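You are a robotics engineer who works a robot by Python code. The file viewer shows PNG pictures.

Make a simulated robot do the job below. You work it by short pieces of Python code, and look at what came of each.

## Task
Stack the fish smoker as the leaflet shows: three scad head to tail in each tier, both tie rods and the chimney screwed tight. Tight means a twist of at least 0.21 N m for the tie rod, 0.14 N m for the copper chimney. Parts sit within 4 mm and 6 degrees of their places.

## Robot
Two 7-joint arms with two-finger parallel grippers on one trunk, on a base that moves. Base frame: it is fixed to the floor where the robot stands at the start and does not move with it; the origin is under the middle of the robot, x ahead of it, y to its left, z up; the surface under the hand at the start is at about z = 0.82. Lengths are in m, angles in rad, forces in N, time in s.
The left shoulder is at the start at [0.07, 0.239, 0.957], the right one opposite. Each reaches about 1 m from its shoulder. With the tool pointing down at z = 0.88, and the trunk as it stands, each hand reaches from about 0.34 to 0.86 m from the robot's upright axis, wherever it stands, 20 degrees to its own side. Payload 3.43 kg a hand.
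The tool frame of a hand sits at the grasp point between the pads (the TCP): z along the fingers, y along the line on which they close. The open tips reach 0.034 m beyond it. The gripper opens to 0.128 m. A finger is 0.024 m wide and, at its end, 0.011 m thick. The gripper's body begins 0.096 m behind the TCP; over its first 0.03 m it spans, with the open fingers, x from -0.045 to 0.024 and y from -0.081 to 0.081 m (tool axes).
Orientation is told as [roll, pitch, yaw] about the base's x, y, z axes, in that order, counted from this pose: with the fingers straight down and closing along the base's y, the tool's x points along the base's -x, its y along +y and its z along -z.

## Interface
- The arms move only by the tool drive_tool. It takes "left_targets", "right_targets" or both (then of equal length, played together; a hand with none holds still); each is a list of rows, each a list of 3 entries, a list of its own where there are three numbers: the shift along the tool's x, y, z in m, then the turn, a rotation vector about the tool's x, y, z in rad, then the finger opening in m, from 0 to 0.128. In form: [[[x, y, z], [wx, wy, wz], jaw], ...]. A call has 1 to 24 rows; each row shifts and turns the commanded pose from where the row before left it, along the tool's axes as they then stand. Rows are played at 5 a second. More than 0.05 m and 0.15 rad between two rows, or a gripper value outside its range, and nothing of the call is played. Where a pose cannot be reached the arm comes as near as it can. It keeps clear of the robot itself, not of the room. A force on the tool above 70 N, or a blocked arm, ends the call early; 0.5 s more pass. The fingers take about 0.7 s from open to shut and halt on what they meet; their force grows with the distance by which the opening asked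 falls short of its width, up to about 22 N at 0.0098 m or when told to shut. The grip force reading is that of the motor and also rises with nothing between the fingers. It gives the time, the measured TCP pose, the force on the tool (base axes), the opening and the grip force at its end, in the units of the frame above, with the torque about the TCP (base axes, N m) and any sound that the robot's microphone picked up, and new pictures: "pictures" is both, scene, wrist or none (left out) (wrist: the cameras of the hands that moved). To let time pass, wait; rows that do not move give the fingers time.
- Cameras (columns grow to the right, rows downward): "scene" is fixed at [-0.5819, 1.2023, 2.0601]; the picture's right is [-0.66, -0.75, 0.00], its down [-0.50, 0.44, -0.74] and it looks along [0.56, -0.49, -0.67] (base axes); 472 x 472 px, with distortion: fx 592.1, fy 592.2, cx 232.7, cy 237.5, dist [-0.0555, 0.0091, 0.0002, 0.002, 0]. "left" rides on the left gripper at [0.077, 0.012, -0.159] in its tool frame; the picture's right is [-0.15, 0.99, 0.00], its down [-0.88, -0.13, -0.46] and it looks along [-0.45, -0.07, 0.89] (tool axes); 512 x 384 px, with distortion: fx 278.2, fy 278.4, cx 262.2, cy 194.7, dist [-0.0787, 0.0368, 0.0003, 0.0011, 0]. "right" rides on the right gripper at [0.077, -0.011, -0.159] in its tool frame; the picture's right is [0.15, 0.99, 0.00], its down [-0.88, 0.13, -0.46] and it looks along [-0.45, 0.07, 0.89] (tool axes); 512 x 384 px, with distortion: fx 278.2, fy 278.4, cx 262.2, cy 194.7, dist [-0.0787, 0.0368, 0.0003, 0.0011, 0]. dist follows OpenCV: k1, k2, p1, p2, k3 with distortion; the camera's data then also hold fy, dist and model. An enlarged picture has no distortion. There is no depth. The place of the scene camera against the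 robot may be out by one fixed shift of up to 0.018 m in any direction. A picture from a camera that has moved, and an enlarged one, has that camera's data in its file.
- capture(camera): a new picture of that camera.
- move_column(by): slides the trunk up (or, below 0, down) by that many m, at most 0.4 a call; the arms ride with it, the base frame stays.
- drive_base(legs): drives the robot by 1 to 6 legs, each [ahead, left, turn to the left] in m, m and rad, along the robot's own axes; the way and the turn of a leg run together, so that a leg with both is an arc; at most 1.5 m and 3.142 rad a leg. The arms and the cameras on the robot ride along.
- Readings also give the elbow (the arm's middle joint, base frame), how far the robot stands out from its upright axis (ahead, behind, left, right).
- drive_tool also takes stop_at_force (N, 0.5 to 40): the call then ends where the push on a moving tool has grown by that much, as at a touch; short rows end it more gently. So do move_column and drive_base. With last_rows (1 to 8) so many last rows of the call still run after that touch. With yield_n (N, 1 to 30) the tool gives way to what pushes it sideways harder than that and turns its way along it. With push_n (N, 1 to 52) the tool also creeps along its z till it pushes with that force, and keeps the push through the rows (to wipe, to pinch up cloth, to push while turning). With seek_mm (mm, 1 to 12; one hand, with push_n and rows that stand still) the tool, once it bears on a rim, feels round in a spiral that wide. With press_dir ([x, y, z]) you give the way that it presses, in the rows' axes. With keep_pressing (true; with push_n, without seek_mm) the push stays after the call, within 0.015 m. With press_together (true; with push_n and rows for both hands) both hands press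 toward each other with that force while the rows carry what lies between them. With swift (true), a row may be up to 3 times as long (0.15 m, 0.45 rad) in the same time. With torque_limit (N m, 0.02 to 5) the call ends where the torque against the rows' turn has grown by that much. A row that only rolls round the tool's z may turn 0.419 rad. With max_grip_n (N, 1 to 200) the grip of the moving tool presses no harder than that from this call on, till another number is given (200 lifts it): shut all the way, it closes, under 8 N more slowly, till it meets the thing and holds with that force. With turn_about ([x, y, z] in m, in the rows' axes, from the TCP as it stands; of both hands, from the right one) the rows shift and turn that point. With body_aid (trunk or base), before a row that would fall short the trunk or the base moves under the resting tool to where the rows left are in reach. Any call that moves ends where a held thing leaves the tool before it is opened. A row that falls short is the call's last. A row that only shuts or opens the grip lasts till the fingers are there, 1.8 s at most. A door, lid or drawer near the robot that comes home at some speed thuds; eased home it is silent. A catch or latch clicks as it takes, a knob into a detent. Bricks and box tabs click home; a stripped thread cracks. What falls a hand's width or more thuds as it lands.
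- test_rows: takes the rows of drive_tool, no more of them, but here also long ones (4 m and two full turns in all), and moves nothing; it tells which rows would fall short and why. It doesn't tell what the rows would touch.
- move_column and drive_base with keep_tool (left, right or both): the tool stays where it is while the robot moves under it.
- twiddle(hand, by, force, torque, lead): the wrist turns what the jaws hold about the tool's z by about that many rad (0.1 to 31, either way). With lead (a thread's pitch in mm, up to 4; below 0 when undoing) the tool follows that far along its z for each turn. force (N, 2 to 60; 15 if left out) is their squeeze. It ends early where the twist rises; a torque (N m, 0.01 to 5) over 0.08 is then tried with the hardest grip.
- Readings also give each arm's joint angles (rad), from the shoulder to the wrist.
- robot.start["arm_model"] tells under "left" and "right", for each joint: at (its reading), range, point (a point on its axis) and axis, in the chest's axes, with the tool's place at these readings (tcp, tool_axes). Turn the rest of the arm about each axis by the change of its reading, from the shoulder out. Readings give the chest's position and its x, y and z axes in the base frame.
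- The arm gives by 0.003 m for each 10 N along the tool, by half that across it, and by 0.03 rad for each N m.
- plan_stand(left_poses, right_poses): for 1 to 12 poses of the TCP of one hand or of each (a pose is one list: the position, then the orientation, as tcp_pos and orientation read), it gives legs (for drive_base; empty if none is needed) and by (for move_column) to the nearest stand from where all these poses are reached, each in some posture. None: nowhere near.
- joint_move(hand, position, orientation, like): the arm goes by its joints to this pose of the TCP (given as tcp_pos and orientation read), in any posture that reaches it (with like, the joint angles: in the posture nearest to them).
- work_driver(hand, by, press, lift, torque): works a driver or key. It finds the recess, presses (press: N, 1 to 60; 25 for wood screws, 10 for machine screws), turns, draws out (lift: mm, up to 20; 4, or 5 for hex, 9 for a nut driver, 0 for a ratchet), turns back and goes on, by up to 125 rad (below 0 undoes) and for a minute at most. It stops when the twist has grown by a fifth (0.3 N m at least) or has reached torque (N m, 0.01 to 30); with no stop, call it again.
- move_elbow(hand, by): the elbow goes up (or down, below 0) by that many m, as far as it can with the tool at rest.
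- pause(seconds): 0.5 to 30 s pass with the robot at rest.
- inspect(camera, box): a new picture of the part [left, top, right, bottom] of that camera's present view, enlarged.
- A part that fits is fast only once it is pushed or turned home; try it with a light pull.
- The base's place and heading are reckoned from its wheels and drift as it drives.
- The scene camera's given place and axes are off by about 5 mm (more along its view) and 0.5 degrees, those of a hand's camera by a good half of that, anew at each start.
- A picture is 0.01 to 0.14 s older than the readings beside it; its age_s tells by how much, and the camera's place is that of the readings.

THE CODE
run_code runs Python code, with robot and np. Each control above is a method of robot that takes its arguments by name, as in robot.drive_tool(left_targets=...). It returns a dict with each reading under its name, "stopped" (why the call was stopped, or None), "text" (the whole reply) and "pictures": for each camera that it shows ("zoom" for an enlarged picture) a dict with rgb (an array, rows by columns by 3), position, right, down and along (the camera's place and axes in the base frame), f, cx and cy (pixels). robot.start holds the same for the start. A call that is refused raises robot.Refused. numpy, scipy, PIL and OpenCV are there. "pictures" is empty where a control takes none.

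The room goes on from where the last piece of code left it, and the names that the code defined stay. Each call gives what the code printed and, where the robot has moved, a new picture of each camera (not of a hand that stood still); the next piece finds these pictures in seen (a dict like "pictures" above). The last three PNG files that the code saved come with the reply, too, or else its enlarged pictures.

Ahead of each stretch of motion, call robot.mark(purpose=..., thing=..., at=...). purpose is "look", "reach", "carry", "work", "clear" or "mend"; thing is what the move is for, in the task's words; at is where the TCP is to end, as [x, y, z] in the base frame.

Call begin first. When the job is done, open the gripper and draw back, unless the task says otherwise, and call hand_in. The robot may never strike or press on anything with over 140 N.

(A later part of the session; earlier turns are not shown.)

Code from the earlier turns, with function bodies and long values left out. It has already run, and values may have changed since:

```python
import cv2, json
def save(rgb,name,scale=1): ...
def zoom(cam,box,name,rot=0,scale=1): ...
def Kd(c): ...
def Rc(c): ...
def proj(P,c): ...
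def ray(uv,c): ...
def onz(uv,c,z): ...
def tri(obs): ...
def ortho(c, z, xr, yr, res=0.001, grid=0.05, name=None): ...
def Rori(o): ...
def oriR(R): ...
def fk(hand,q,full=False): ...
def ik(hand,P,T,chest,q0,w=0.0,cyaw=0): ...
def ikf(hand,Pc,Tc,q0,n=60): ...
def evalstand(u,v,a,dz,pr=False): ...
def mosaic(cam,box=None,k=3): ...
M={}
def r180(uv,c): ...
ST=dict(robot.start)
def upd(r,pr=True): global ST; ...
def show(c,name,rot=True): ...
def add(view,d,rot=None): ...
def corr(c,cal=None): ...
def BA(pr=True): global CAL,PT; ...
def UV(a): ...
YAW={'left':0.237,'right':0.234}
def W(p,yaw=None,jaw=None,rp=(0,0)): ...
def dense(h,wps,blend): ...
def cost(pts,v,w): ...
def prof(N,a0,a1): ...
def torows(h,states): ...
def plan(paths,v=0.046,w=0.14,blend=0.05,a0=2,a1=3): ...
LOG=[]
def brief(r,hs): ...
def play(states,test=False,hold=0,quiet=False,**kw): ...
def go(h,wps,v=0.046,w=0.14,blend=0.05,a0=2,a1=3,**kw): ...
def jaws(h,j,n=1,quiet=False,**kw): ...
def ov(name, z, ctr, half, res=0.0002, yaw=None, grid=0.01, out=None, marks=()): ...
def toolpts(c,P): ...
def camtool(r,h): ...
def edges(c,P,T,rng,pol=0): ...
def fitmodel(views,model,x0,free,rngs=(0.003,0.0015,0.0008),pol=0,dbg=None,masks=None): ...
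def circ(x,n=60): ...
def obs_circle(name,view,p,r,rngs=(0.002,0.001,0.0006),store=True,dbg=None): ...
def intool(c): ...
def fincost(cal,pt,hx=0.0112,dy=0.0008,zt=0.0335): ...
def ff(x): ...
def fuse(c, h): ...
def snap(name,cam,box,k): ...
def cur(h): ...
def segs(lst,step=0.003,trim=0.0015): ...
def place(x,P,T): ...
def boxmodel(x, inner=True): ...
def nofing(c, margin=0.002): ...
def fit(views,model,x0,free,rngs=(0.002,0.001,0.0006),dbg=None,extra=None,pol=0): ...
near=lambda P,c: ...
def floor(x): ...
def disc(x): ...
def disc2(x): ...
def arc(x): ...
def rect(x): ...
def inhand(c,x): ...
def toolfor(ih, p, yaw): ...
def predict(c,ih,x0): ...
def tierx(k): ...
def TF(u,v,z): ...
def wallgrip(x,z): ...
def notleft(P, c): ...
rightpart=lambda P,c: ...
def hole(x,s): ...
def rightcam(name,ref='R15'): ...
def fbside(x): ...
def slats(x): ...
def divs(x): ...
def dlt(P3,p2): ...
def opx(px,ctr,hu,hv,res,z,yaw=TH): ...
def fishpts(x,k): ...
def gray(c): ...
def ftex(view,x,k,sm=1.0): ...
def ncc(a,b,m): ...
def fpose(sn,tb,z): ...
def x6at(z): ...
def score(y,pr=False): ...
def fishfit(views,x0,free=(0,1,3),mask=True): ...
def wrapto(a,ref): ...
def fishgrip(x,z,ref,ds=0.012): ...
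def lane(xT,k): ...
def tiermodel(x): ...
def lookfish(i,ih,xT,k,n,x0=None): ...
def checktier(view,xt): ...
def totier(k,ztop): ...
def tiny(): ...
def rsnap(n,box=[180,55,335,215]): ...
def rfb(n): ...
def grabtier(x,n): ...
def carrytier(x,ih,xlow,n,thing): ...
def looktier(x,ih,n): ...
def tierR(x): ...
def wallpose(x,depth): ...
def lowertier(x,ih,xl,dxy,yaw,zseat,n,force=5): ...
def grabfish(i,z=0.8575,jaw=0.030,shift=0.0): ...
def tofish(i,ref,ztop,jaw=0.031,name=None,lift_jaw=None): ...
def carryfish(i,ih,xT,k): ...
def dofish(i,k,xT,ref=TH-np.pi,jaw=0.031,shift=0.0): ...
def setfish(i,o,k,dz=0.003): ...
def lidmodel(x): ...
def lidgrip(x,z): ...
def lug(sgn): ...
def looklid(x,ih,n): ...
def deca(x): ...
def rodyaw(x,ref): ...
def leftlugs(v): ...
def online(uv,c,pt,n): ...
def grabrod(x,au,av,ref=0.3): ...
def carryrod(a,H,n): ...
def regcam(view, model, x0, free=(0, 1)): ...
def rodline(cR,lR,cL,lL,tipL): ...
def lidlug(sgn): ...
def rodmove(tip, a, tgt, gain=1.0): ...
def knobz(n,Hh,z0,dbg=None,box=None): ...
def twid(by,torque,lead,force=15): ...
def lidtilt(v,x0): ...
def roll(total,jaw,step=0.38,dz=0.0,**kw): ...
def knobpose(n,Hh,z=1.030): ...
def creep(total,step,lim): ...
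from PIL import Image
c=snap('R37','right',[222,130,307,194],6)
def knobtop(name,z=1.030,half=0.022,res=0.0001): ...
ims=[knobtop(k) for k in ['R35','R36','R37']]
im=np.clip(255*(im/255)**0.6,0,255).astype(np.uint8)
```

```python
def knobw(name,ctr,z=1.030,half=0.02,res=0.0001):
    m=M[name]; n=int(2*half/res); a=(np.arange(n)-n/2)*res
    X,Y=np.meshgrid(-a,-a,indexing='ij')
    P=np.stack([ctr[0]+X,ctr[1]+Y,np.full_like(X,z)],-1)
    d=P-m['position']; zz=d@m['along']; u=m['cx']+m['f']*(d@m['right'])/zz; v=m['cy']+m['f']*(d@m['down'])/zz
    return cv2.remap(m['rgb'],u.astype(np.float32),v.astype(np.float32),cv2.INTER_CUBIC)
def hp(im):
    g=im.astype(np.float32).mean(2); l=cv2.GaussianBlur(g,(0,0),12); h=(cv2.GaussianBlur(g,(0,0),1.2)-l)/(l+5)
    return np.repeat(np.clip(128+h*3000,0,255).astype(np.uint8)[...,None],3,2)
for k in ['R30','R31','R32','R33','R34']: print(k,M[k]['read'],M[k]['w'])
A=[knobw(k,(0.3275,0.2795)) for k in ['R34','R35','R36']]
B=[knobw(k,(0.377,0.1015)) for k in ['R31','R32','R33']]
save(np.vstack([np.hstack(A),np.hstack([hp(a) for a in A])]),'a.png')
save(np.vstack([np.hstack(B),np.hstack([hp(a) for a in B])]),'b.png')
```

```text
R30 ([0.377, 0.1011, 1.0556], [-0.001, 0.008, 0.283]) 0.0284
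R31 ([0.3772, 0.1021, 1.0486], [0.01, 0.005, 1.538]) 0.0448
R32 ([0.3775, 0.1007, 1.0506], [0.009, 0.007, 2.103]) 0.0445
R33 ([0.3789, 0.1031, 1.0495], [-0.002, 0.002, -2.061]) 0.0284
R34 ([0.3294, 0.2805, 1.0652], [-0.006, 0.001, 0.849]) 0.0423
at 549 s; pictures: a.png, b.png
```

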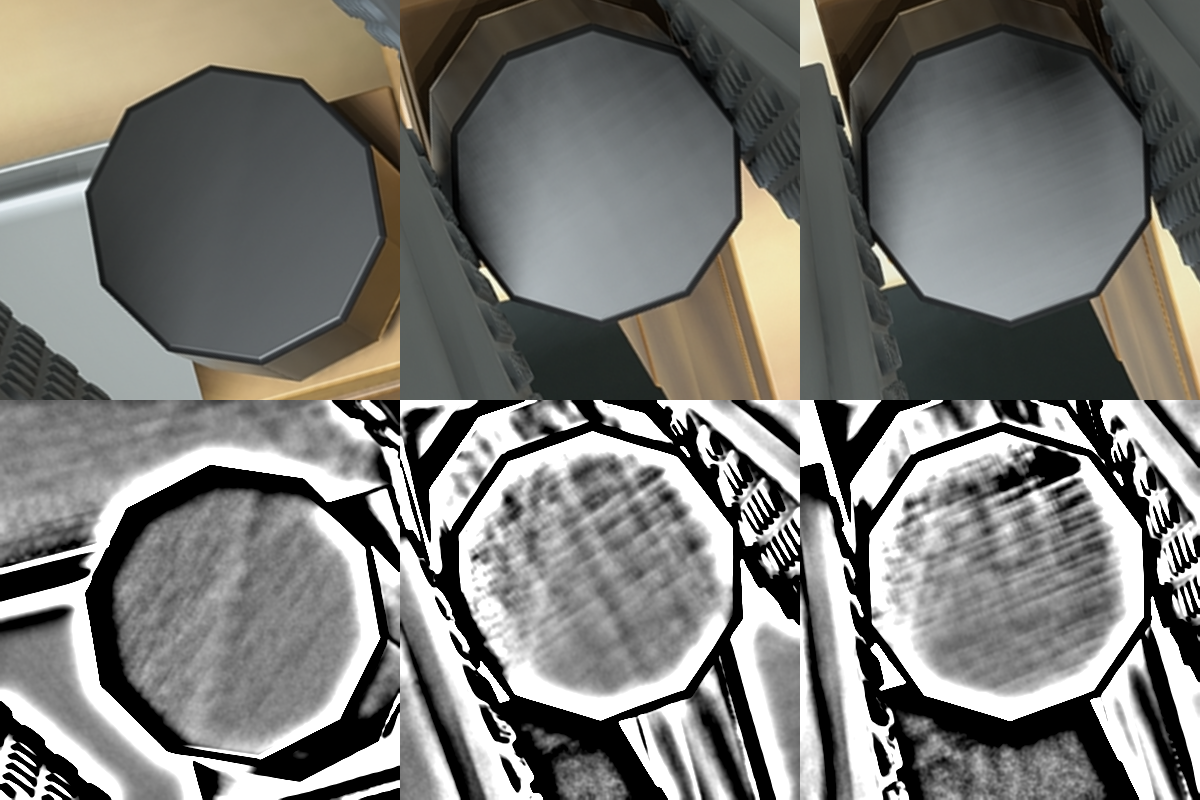

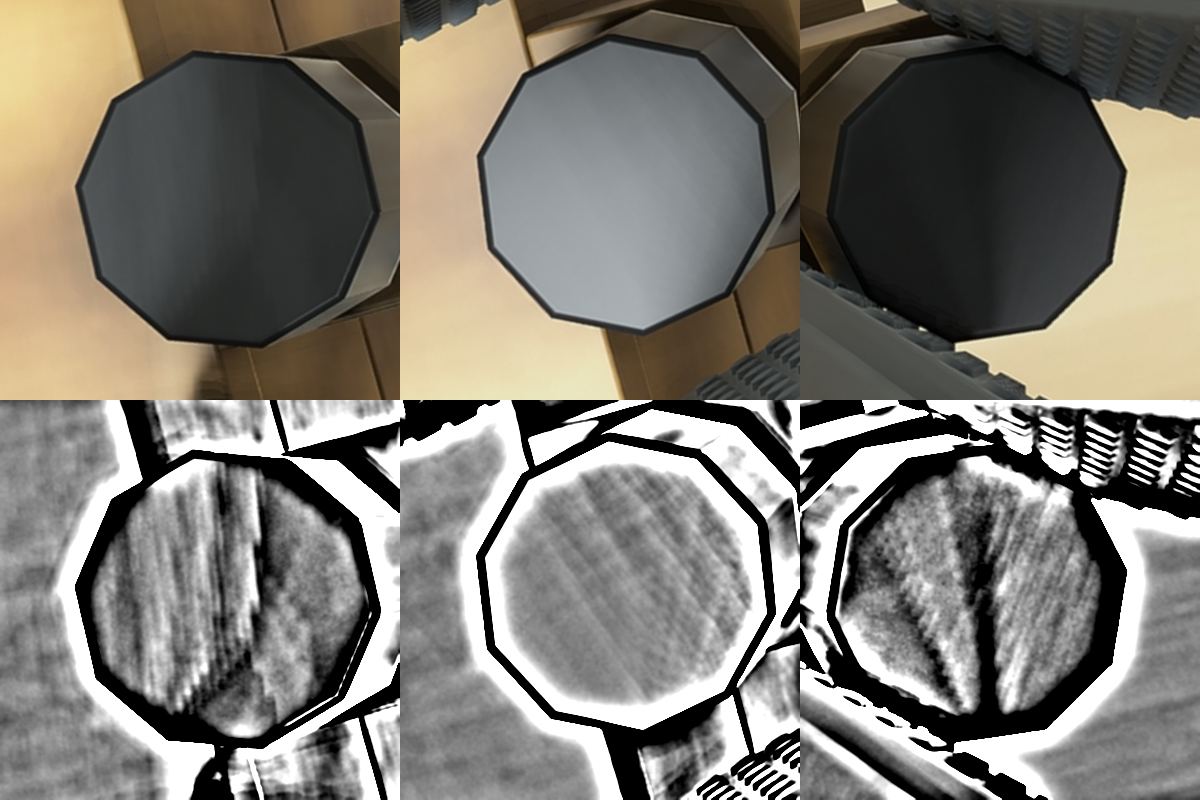

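```python
for k in ['L32','L33','L34','L35','L36','L37','L38','L39','L40','L41']: print(k,M[k]['rgb'].shape,round(M[k]['f']),M[k]['read'])
def crop(k,p,half=200,s=1.0):
    m=M[k]; d=np.array(p)-m['position']; zz=d@m['along']; u=m['cx']+m['f']*(d@m['right'])/zz; v=m['cy']+m['f']*(d@m['down'])/zz
    sc=1400/m['f']*s
    A=np.array([[-sc,0,half+sc*u],[0,-sc,half+sc*v]])
    return cv2.warpAffine(m['rgb'],A,(2*half,2*half),flags=cv2.INTER_CUBIC)
ims=[crop(k,(0.3275,0.2795,0.995),220,0.9) for k in ['L32','L33','L34','L35','L36','L37']]
im=np.vstack([np.hstack(ims[:3]),np.hstack(ims[3:])]).astype(np.float32)
save(np.clip(255*(im/255)**0.7,0,255).astype(np.uint8),'a.png')
```

```text
L32 (384, 512, 3) 1645 ([0.2597, 0.4532, 1.1314], [-0.007, -0.598, -1.303])
L33 (384, 512, 3) 1658 ([0.2593, 0.4534, 1.1321], [-0.007, -0.599, -1.303])
L34 (574, 622, 3) 1378 ([0.2593, 0.4535, 1.1321], [-0.007, -0.599, -1.303])
L35 (574, 622, 3) 1378 ([0.2593, 0.4534, 1.1321], [-0.007, -0.599, -1.303])
L36 (574, 622, 3) 1378 ([0.2596, 0.4534, 1.132], [-0.007, -0.599, -1.303])
L37 (801, 629, 3) 1375 ([0.2593, 0.4532, 1.1322], [-0.007, -0.599, -1.303])
L38 (574, 622, 3) 1378 ([0.2592, 0.4535, 1.132], [-0.007, -0.599, -1.303])
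L39 (574, 622, 3) 1378 ([0.2593, 0.4535, 1.1321], [-0.005, -0.598, -1.305])
L40 (801, 629, 3) 1375 ([0.2592, 0.4535, 1.1322], [-0.005, -0.599, -1.304])
L41 (574, 622, 3) 1378 ([0.2592, 0.4532, 1.1322], [-0.006, -0.597, -1.306])
at 549 s; pictures: a.png
```

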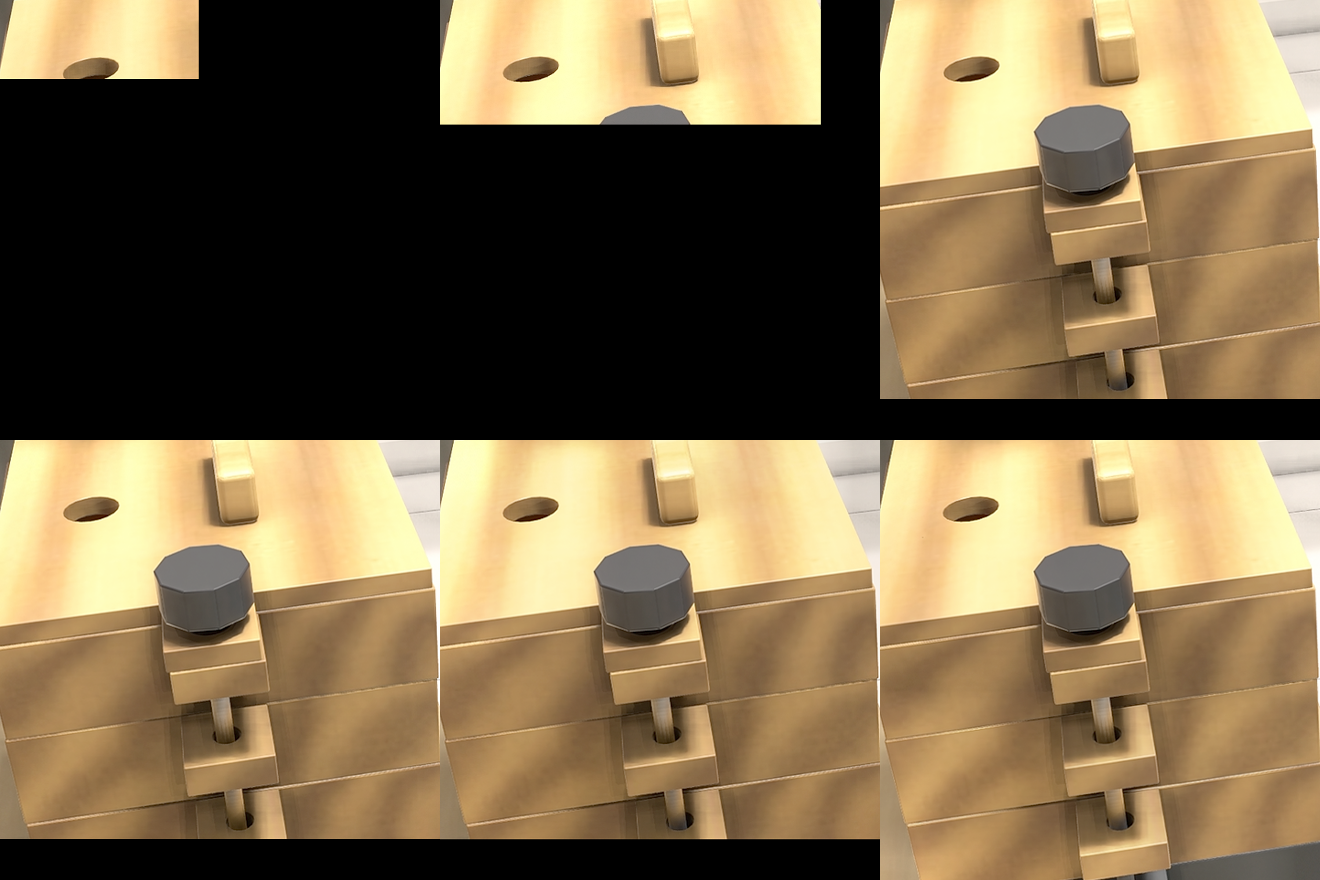

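```python
for k in ['L26','L27','L28','L29','L30','L31']:
    if k in M: print(k,M[k]['rgb'].shape,round(M[k]['f']),M[k]['read'])
ims=[crop(k,(0.3275,0.2795,1.0),220,0.9) for k in ['L28','L29','L30','L31','L34','L41']]
im=np.vstack([np.hstack(ims[:3]),np.hstack(ims[3:])]).astype(np.float32)
save(np.clip(255*(im/255)**0.7,0,255).astype(np.uint8),'a.png')
```

```text
L26 (384, 512, 3) 1660 ([0.2602, 0.4525, 1.1327], [-0.006, -0.596, -1.304])
L27 (384, 512, 3) 1660 ([0.2613, 0.4545, 1.132], [-0.006, -0.598, -1.304])
L28 (384, 512, 3) 1660 ([0.2612, 0.4545, 1.132], [-0.006, -0.598, -1.304])
L29 (751, 628, 3) 1375 ([0.2612, 0.4545, 1.132], [-0.006, -0.598, -1.304])
L30 (524, 623, 3) 1379 ([0.261, 0.4546, 1.1321], [-0.005, -0.6, -1.304])
L31 (751, 628, 3) 1375 ([0.2613, 0.4546, 1.132], [-0.007, -0.599, -1.303])
at 549 s; pictures: a.png
```

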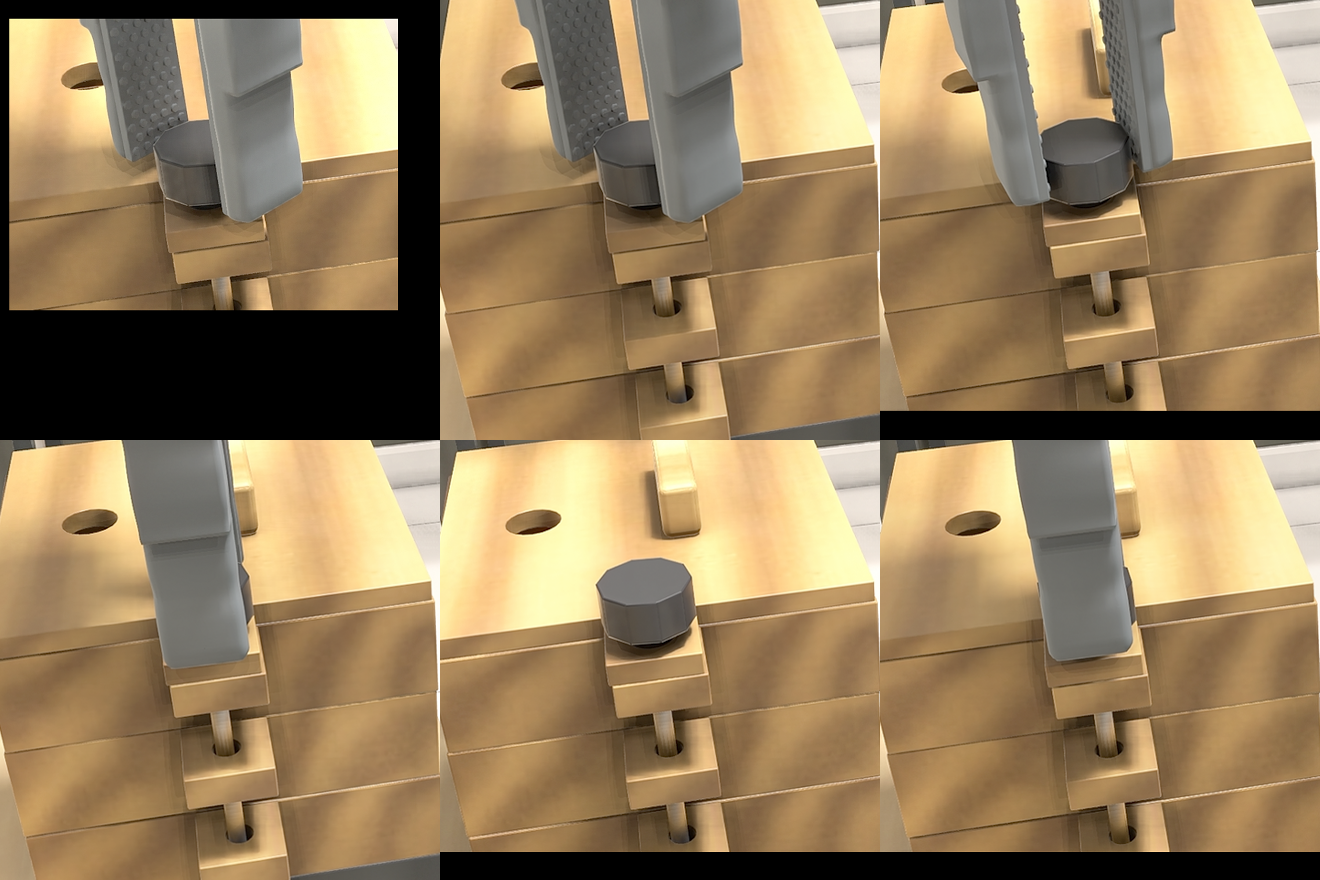

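```python
robot.mark(purpose='work',thing='left tie rod',at=[0.3272,0.278,1.05])
def stroke(steps):
    y0=ST['right_orientation'][2]; total=sum(steps)
    r=robot.drive_tool(right_targets=[[[0,0,0],[0,0,float(s)],0.0] for s in steps]); upd(r,False); LOG.append({k:v for k,v in r.items() if k!='pictures'})
    YAW['right']=wrapto(r['right_orientation'][2],YAW['right']-total); print('hand turned %.3f'%(y0-wrapto(r['right_orientation'][2],y0-total)),'T',r['right_torque'],'F',r['right_contact_force'],'w',r['right_width'],'j7',r['right_joint angles'][6],r['stopped'],r.get('heard')); return r
stroke([0.06,0.11,0.11,0.11,0.06])
snap('R38','right',[212,120,314,222],5)
A=[knobw(k,(0.3275,0.2795)) for k in ['R35','R36','R38']]
save(np.hstack(A),'a.png'); tiny()
```

```text
hand turned 0.454 T [0.01, -0.04, 0.16] F [-0.3, -3.3, 0.0] w 0.0286 j7 2.14 None None
at 551 s; pictures: scene, right, a.png, z.png
```

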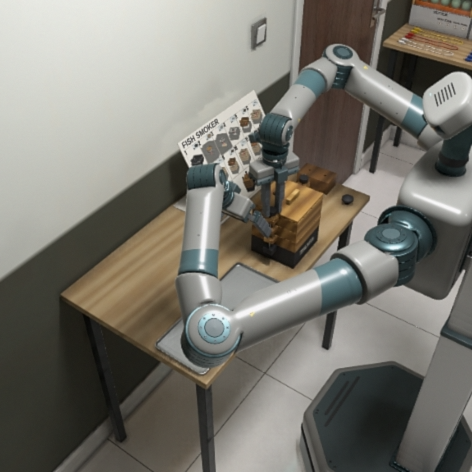

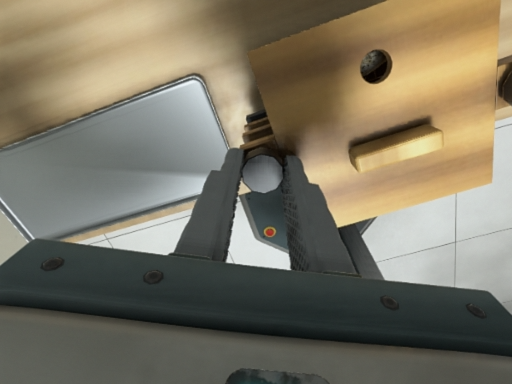

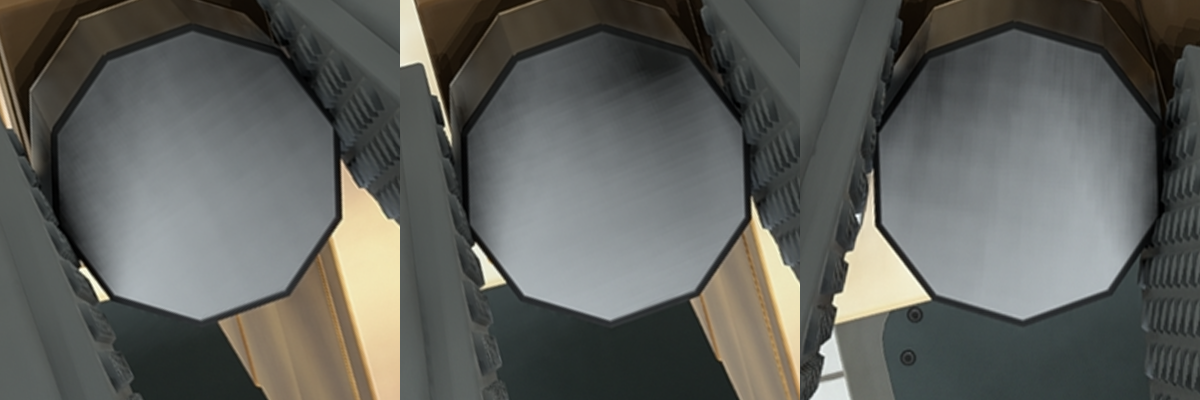

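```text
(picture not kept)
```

```python
c=snap('L42','left',[228,88,345,200],6)
im=np.rot90(c['rgb'],2).astype(np.float32); im=np.clip(255*(im/255)**0.65,0,255).astype(np.uint8)
save(cv2.resize(im,None,fx=1.6,fy=1.6,interpolation=cv2.INTER_CUBIC),'a.png'); tiny()
```

```text
at 551 s; pictures: a.png, z.png
```

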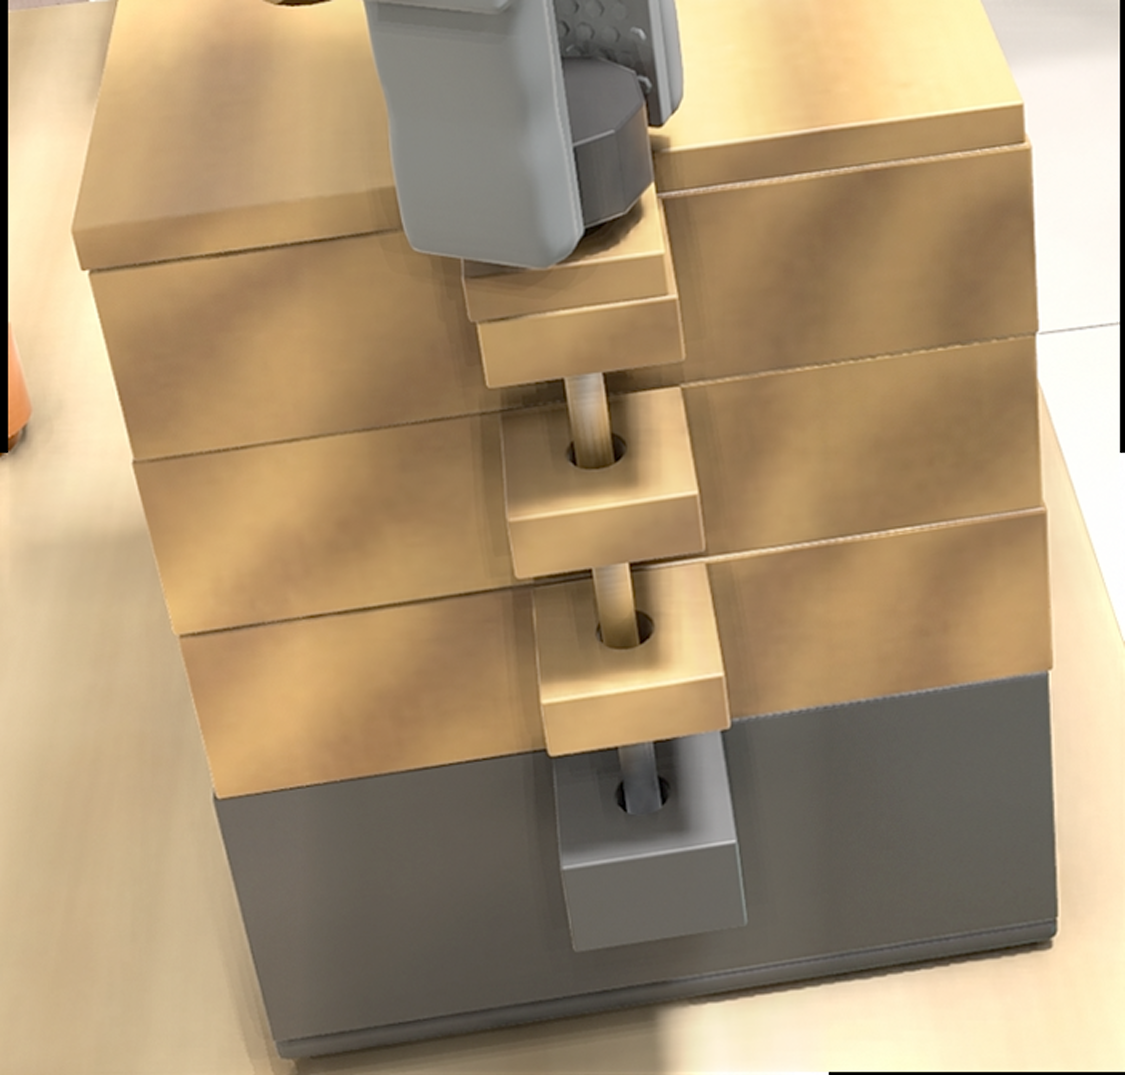

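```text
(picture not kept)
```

```python
r=robot.pause(seconds=0.5); upd(r,False); print(r['time_s'],r['right_torque'],r['right_orientation'],r['right_joint angles'][6],r['right_contact_force'])
print([k for k in r.keys()])
r=robot.capture(camera='right'); print([k for k in r.keys()]); print(r['text'][:600])
```

```text
551.1 [0.03, -0.04, 0.12] [0.007, 0.003, 2.933] 2.138 [-0.7, -2.5, -0.5]
['stopped', 'text', 'time_s', 'left_tcp_pos', 'left_orientation', 'left_contact_force', 'left_mean force', 'left_torque', 'left_width', 'left_finger_force', 'left_joint angles', 'left_elbow', 'right_tcp_pos', 'right_orientation', 'right_contact_force', 'right_mean force', 'right_torque', 'right_width', 'right_finger_force', 'right_joint angles', 'right_elbow', 'trunk travel left (down, up)', 'robot x, y, heading', 'stands out', 'chest position', 'chest axes', 'pictures']
['stopped', 'text', 'taken', 'pictures']
taken
at 551 s; pictures: scene
```

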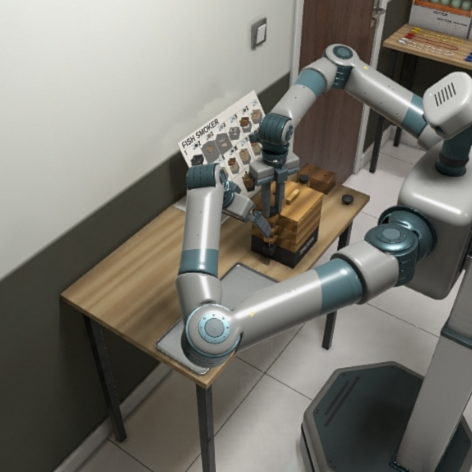

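```python
robot.mark(purpose='clear',thing='left tie rod',at=[0.3275,0.279,1.085])
jaws('right',0.044)
c0=cur('right'); print(c0)
KR=np.array([0.3772,0.1018])
robot.mark(purpose='reach',thing='right tie rod',at=[KR[0],KR[1],1.0505])
y0=c0[5]; y1=-1.35
wps=[W([c0[0],c0[1],1.088],y0+0.3,0.044),W([KR[0],KR[1],1.088],y1-0.2,0.044),W([KR[0],KR[1],1.068],y1,0.044)]
go('right',wps,v=0.036,w=0.145,blend=0.02,a0=2,a1=3)
print(cur('right'))
snap('R39','right',[0,0,512,260],3); show(M['R39'],'a.png')
snap('R40','right',[212,110,314,212],5)
save(knobw('R40',KR),'b.png'); tiny()
```

```text
t=551.7 stopped=None
 right p=[0.3287, 0.2795, 1.0505] o=[0.009, 0.002, 2.933] F=[-0.2, -0.6, -0.6] T=[0.03, 0.0, 0.02] w=0.0445 g=0.1 q=[1.85, 0.14, -1.67, 1.87, -1.32, 1.45, 2.14] elb=[0.41, -0.05, 1.33]
 right joints allow a turn about the tool's z of: [1.571, -5.061]
[ 3.28584021e-01  2.79485872e-01  1.05021957e+00  9.26139754e-03
  2.85212411e-03 -3.34914399e+00  4.40000000e-02]
t=555.4 stopped=None
 right p=[0.3759, 0.1009, 1.068] o=[-0.004, 0.001, -1.349] F=[0.3, 0.2, 0.4] T=[-0.02, -0.01, 0.01] w=0.0445 g=0.0 q=[1.71, 0.59, -1.46, 2.13, -1.37, 1.67, -0.01] elb=[0.41, -0.24, 1.27]
 right joints allow a turn about the tool's z of: [3.491, -2.967]
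[ 3.75875643e-01  1.00991168e-01  1.06725056e+00 -4.84492038e-03
  1.32138375e-03 -1.34843936e+00  4.40000000e-02]
at 555 s; pictures: scene, right, a.png, b.png, z.png
```

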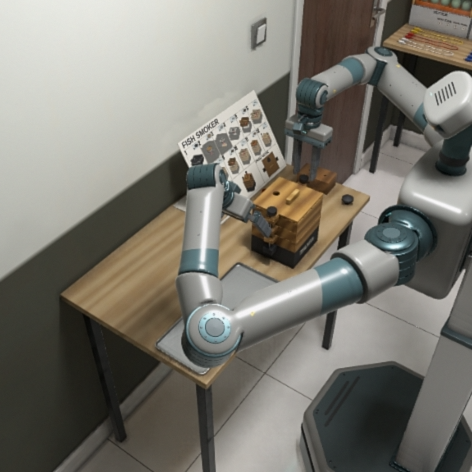

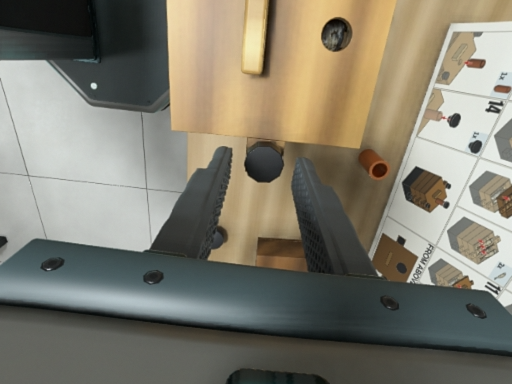

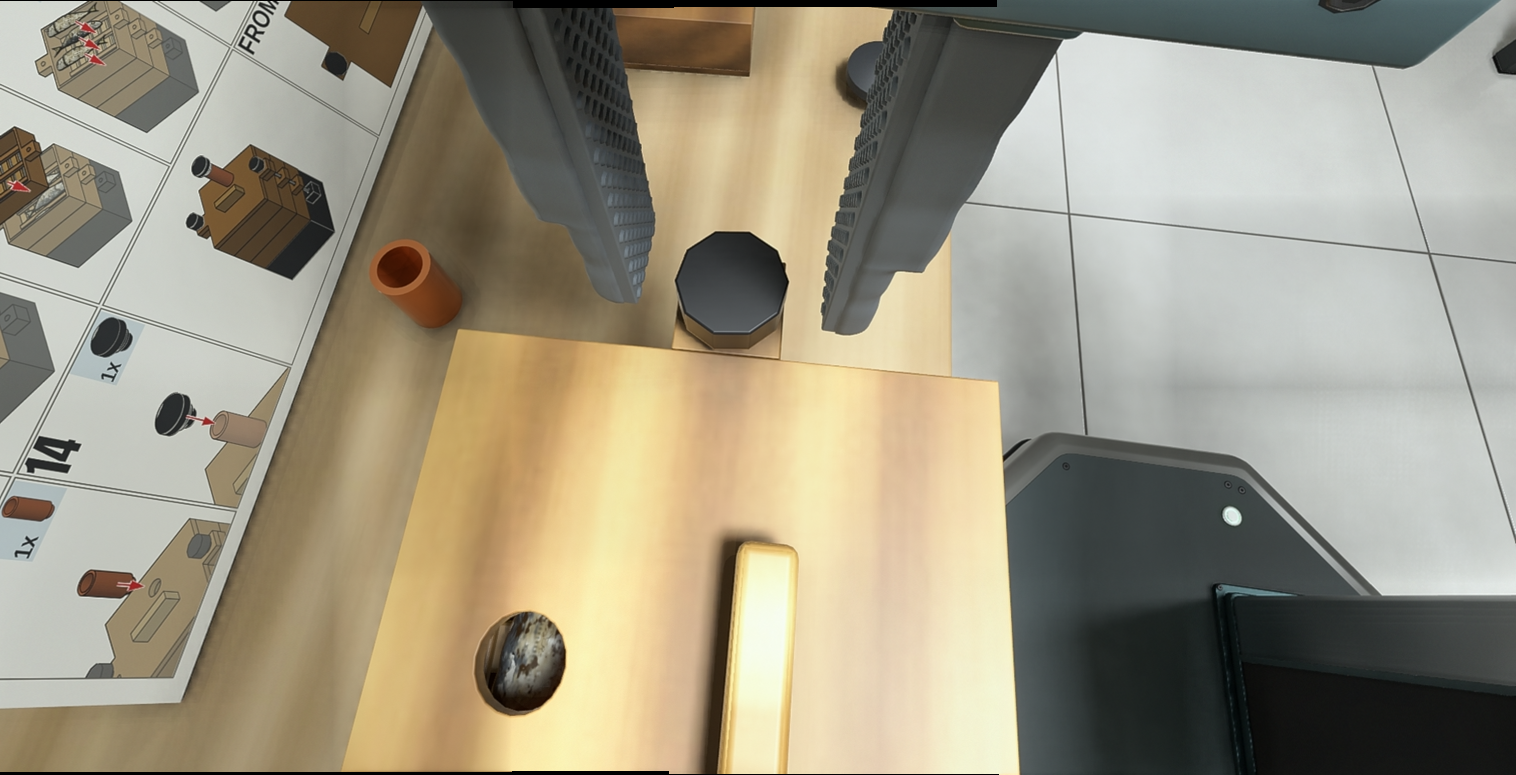

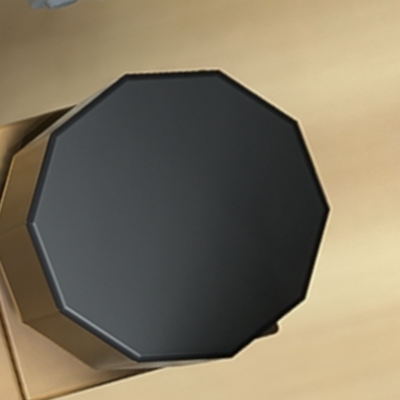

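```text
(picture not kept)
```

```python
snap('R41','right',[340,135,425,199],6); snap('R41c','right',[180,205,265,269],6)
go('right',[W([0.3763,0.1027,1.0505],-1.35,0.038)],v=0.02,a0=1,a1=2)
robot.mark(purpose='work',thing='right tie rod',at=[0.3763,0.1027,1.0505])
jaws('right',0.0)
stroke([0.04]*7)
snap('R42','right',[212,120,314,222],5)
save(np.hstack([knobw('R40',(0.376,0.103)),knobw('R42',(0.376,0.103))]),'b.png'); tiny()
```

```text
t=556.2 stopped=None
 right p=[0.376, 0.1018, 1.0511] o=[0.002, -0.002, -1.358] F=[-0.9, -0.4, -0.2] T=[0.01, -0.01, -0.01] w=0.0386 g=0.1 q=[1.69, 0.59, -1.48, 2.14, -1.41, 1.66, 0.01] elb=[0.42, -0.23, 1.26]
 right joints allow a turn about the tool's z of: [2.967, -2.967]
t=556.8 stopped=None
 right p=[0.3762, 0.1016, 1.0511] o=[0.002, -0.004, -1.358] F=[-1.5, -1.4, 0.3] T=[0.07, 0.0, -0.02] w=0.0285 g=22.1 q=[1.69, 0.59, -1.48, 2.13, -1.41, 1.66, 0.01] elb=[0.42, -0.23, 1.26]
 right joints allow a turn about the tool's z of: [2.967, -2.967]
hand turned 0.268 T [-0.04, 0.01, 0.15] F [-1.7, -1.8, 1.5] w 0.0284 j7 0.274 None None
at 559 s; pictures: scene, right, b.png, z.png
```

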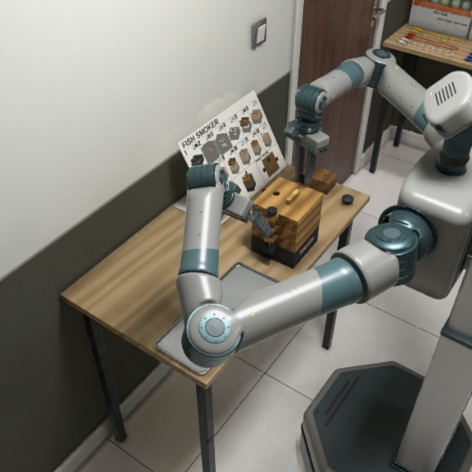

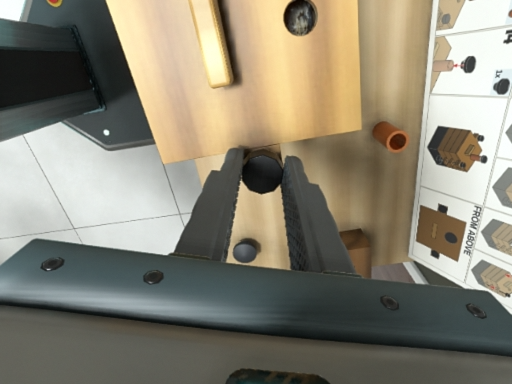

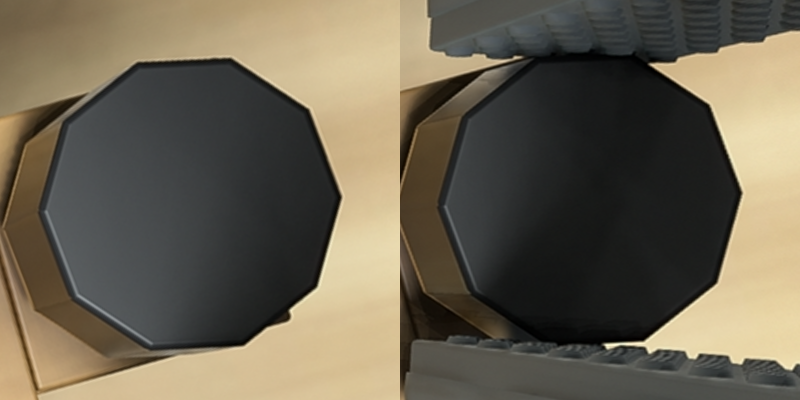

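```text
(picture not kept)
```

```python
snap('R43','right',[350,105,435,169],6); snap('R43c','right',[204,215,289,279],6)
snap('L43','left',[228,150,335,230],6)
ks=['L28','L29','L30','L31','L34','L36','L37','L38','L39','L40','L42','L43']
A=[knobw(k,(0.3275,0.2795),half=0.022,res=0.00014) for k in ks]
im=np.vstack([np.hstack(A[:4]),np.hstack(A[4:8]),np.hstack(A[8:])]).astype(np.float32)
save(np.clip(255*(im/255)**0.7,0,255).astype(np.uint8),'a.png'); tiny()
```

```text
at 559 s; pictures: a.png, z.png
```

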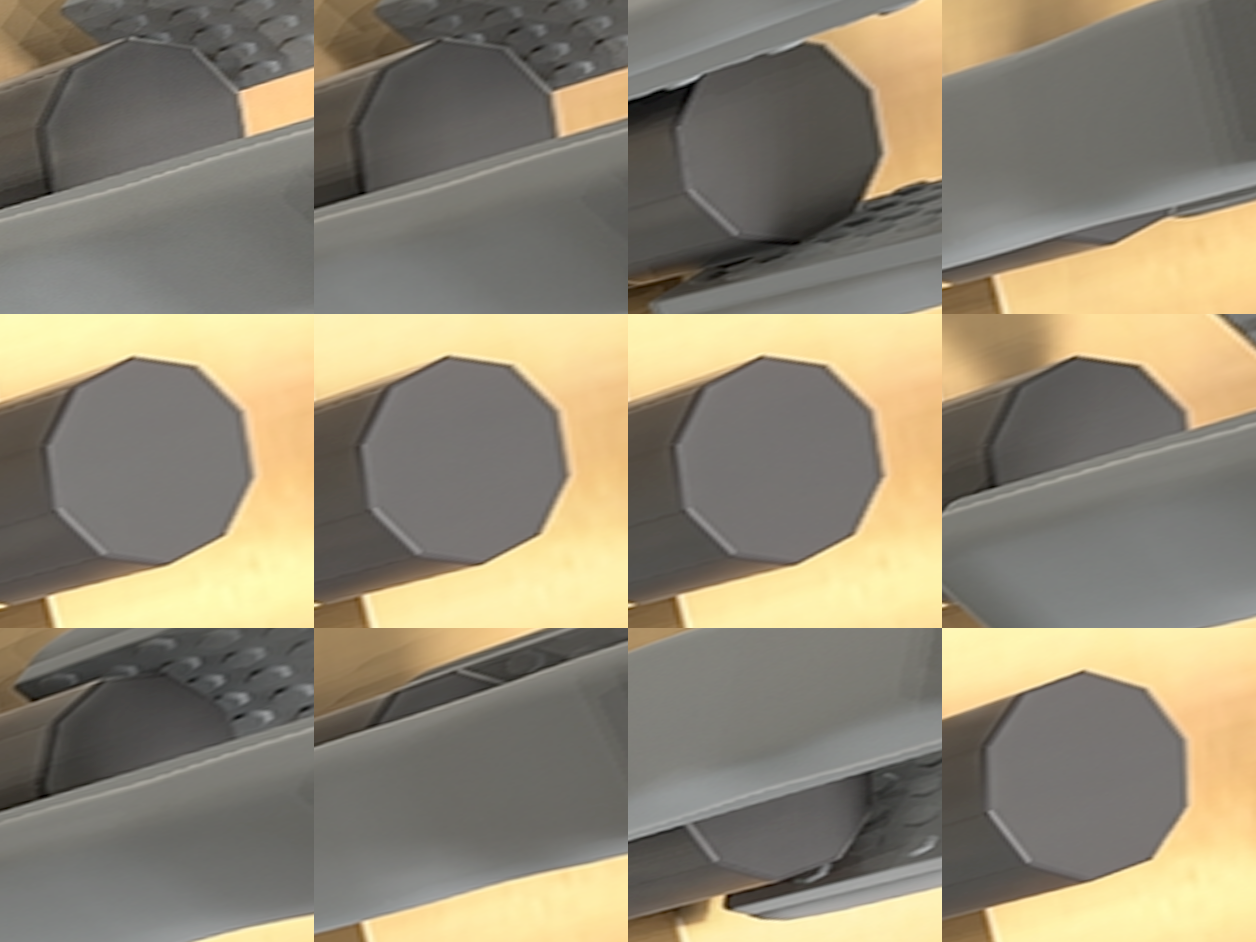

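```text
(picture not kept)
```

```python
ims=[crop(k,(0.3275,0.2795,1.022),200,2.4) for k in ['L34','L39','L40','L41','L42','L43']]
im=np.vstack([np.hstack(ims[:3]),np.hstack(ims[3:])]).astype(np.float32)
save(np.clip(255*(im/255)**0.6,0,255).astype(np.uint8),'a.png')
```

```text
at 559 s; pictures: a.png
```

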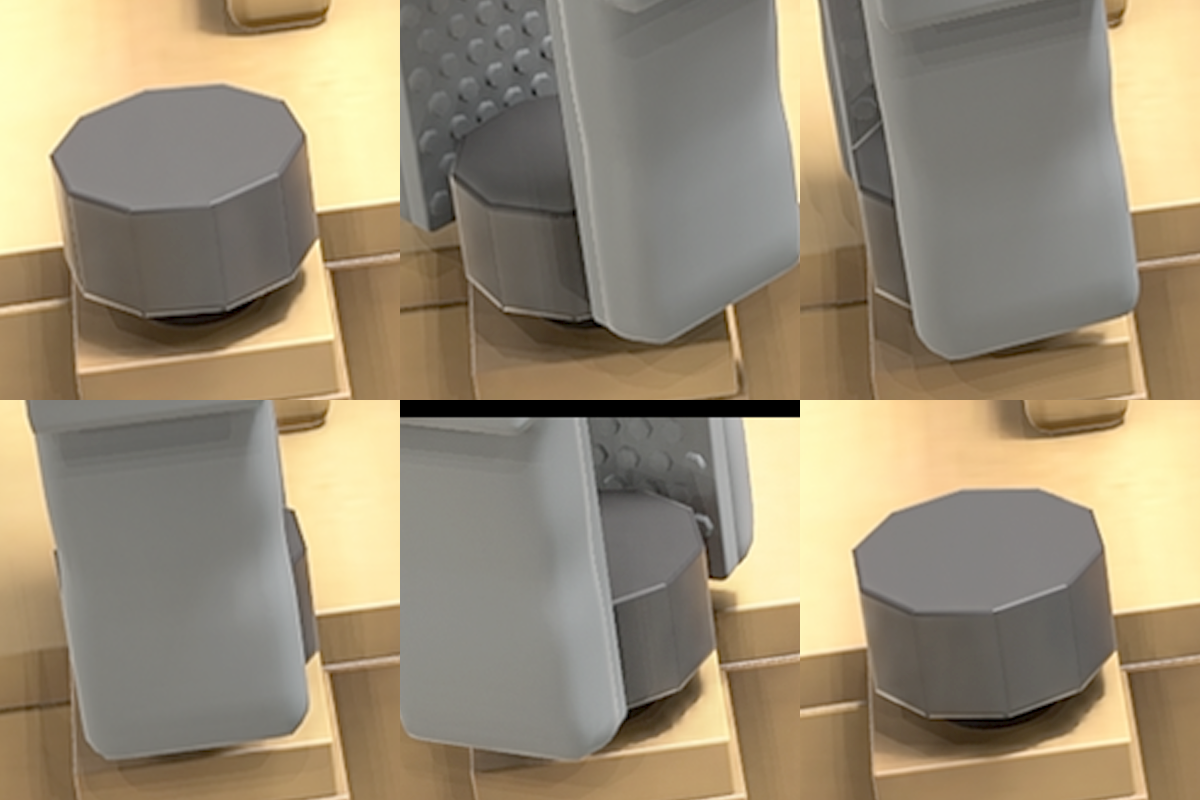

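```python
im=np.vstack([np.hstack([np.rot90(M[k]['rgb'],2) for k in ks]) for ks in (['R41','R43'],['R41c','R43c'])]).astype(np.float32)
save(np.clip(255*(im/255)**0.75,0,255).astype(np.uint8),'a.png')
```

```text
at 559 s; pictures: a.png
```

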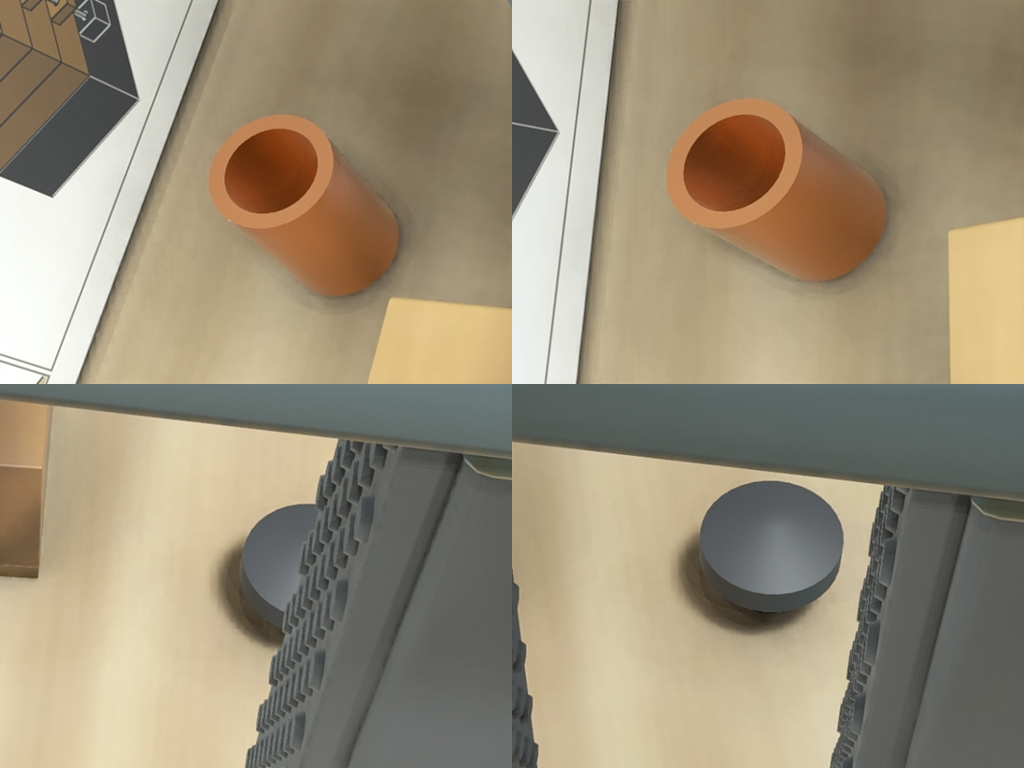

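```python
def pin(k,p,mar=25):
    m=corr(M[k]); d=np.array(p)-m['position']; zz=d@m['along']
    if zz<0.05: return None
    u=m['cx']+m['f']*(d@m['right'])/zz; v=m['cy']+m['f']*(d@m['down'])/zz
    h,w=m['rgb'].shape[:2]
    return (u,v,m['f']/zz) if mar<u<w-mar and mar<v<h-mar else None
def crops(p,size=0.09,px=220,maxn=24):
    out=[]
    for k in M:
        try: q=pin(k,p)
        except Exception as e: q=None
        if q is None: continue
        u,v,s=q; sc=px/(size*s); sg=1 if M[k]['cam']=='scene' else -1
        A=np.array([[sg*sc,0,px/2-sg*sc*u],[0,sg*sc,px/2-sg*sc*v]])
        t=cv2.warpAffine(M[k]['rgb'],A,(px,px),flags=cv2.INTER_CUBIC); t=np.ascontiguousarray(t)
        cv2.putText(t,k,(3,16),cv2.FONT_HERSHEY_SIMPLEX,0.55,(0,255,255),2); out.append(t)
    out=out[-maxn:]
    while len(out)%6: out.append(np.zeros((px,px,3),np.uint8))
    return np.vstack([np.hstack(out[i:i+6]) for i in range(0,len(out),6)])
save(crops((0.5445,0.096,0.85)),'a.png'); save(crops((0.37,-0.12,0.835),0.08),'b.png')
```

```text
at 559 s; pictures: a.png, b.png
```

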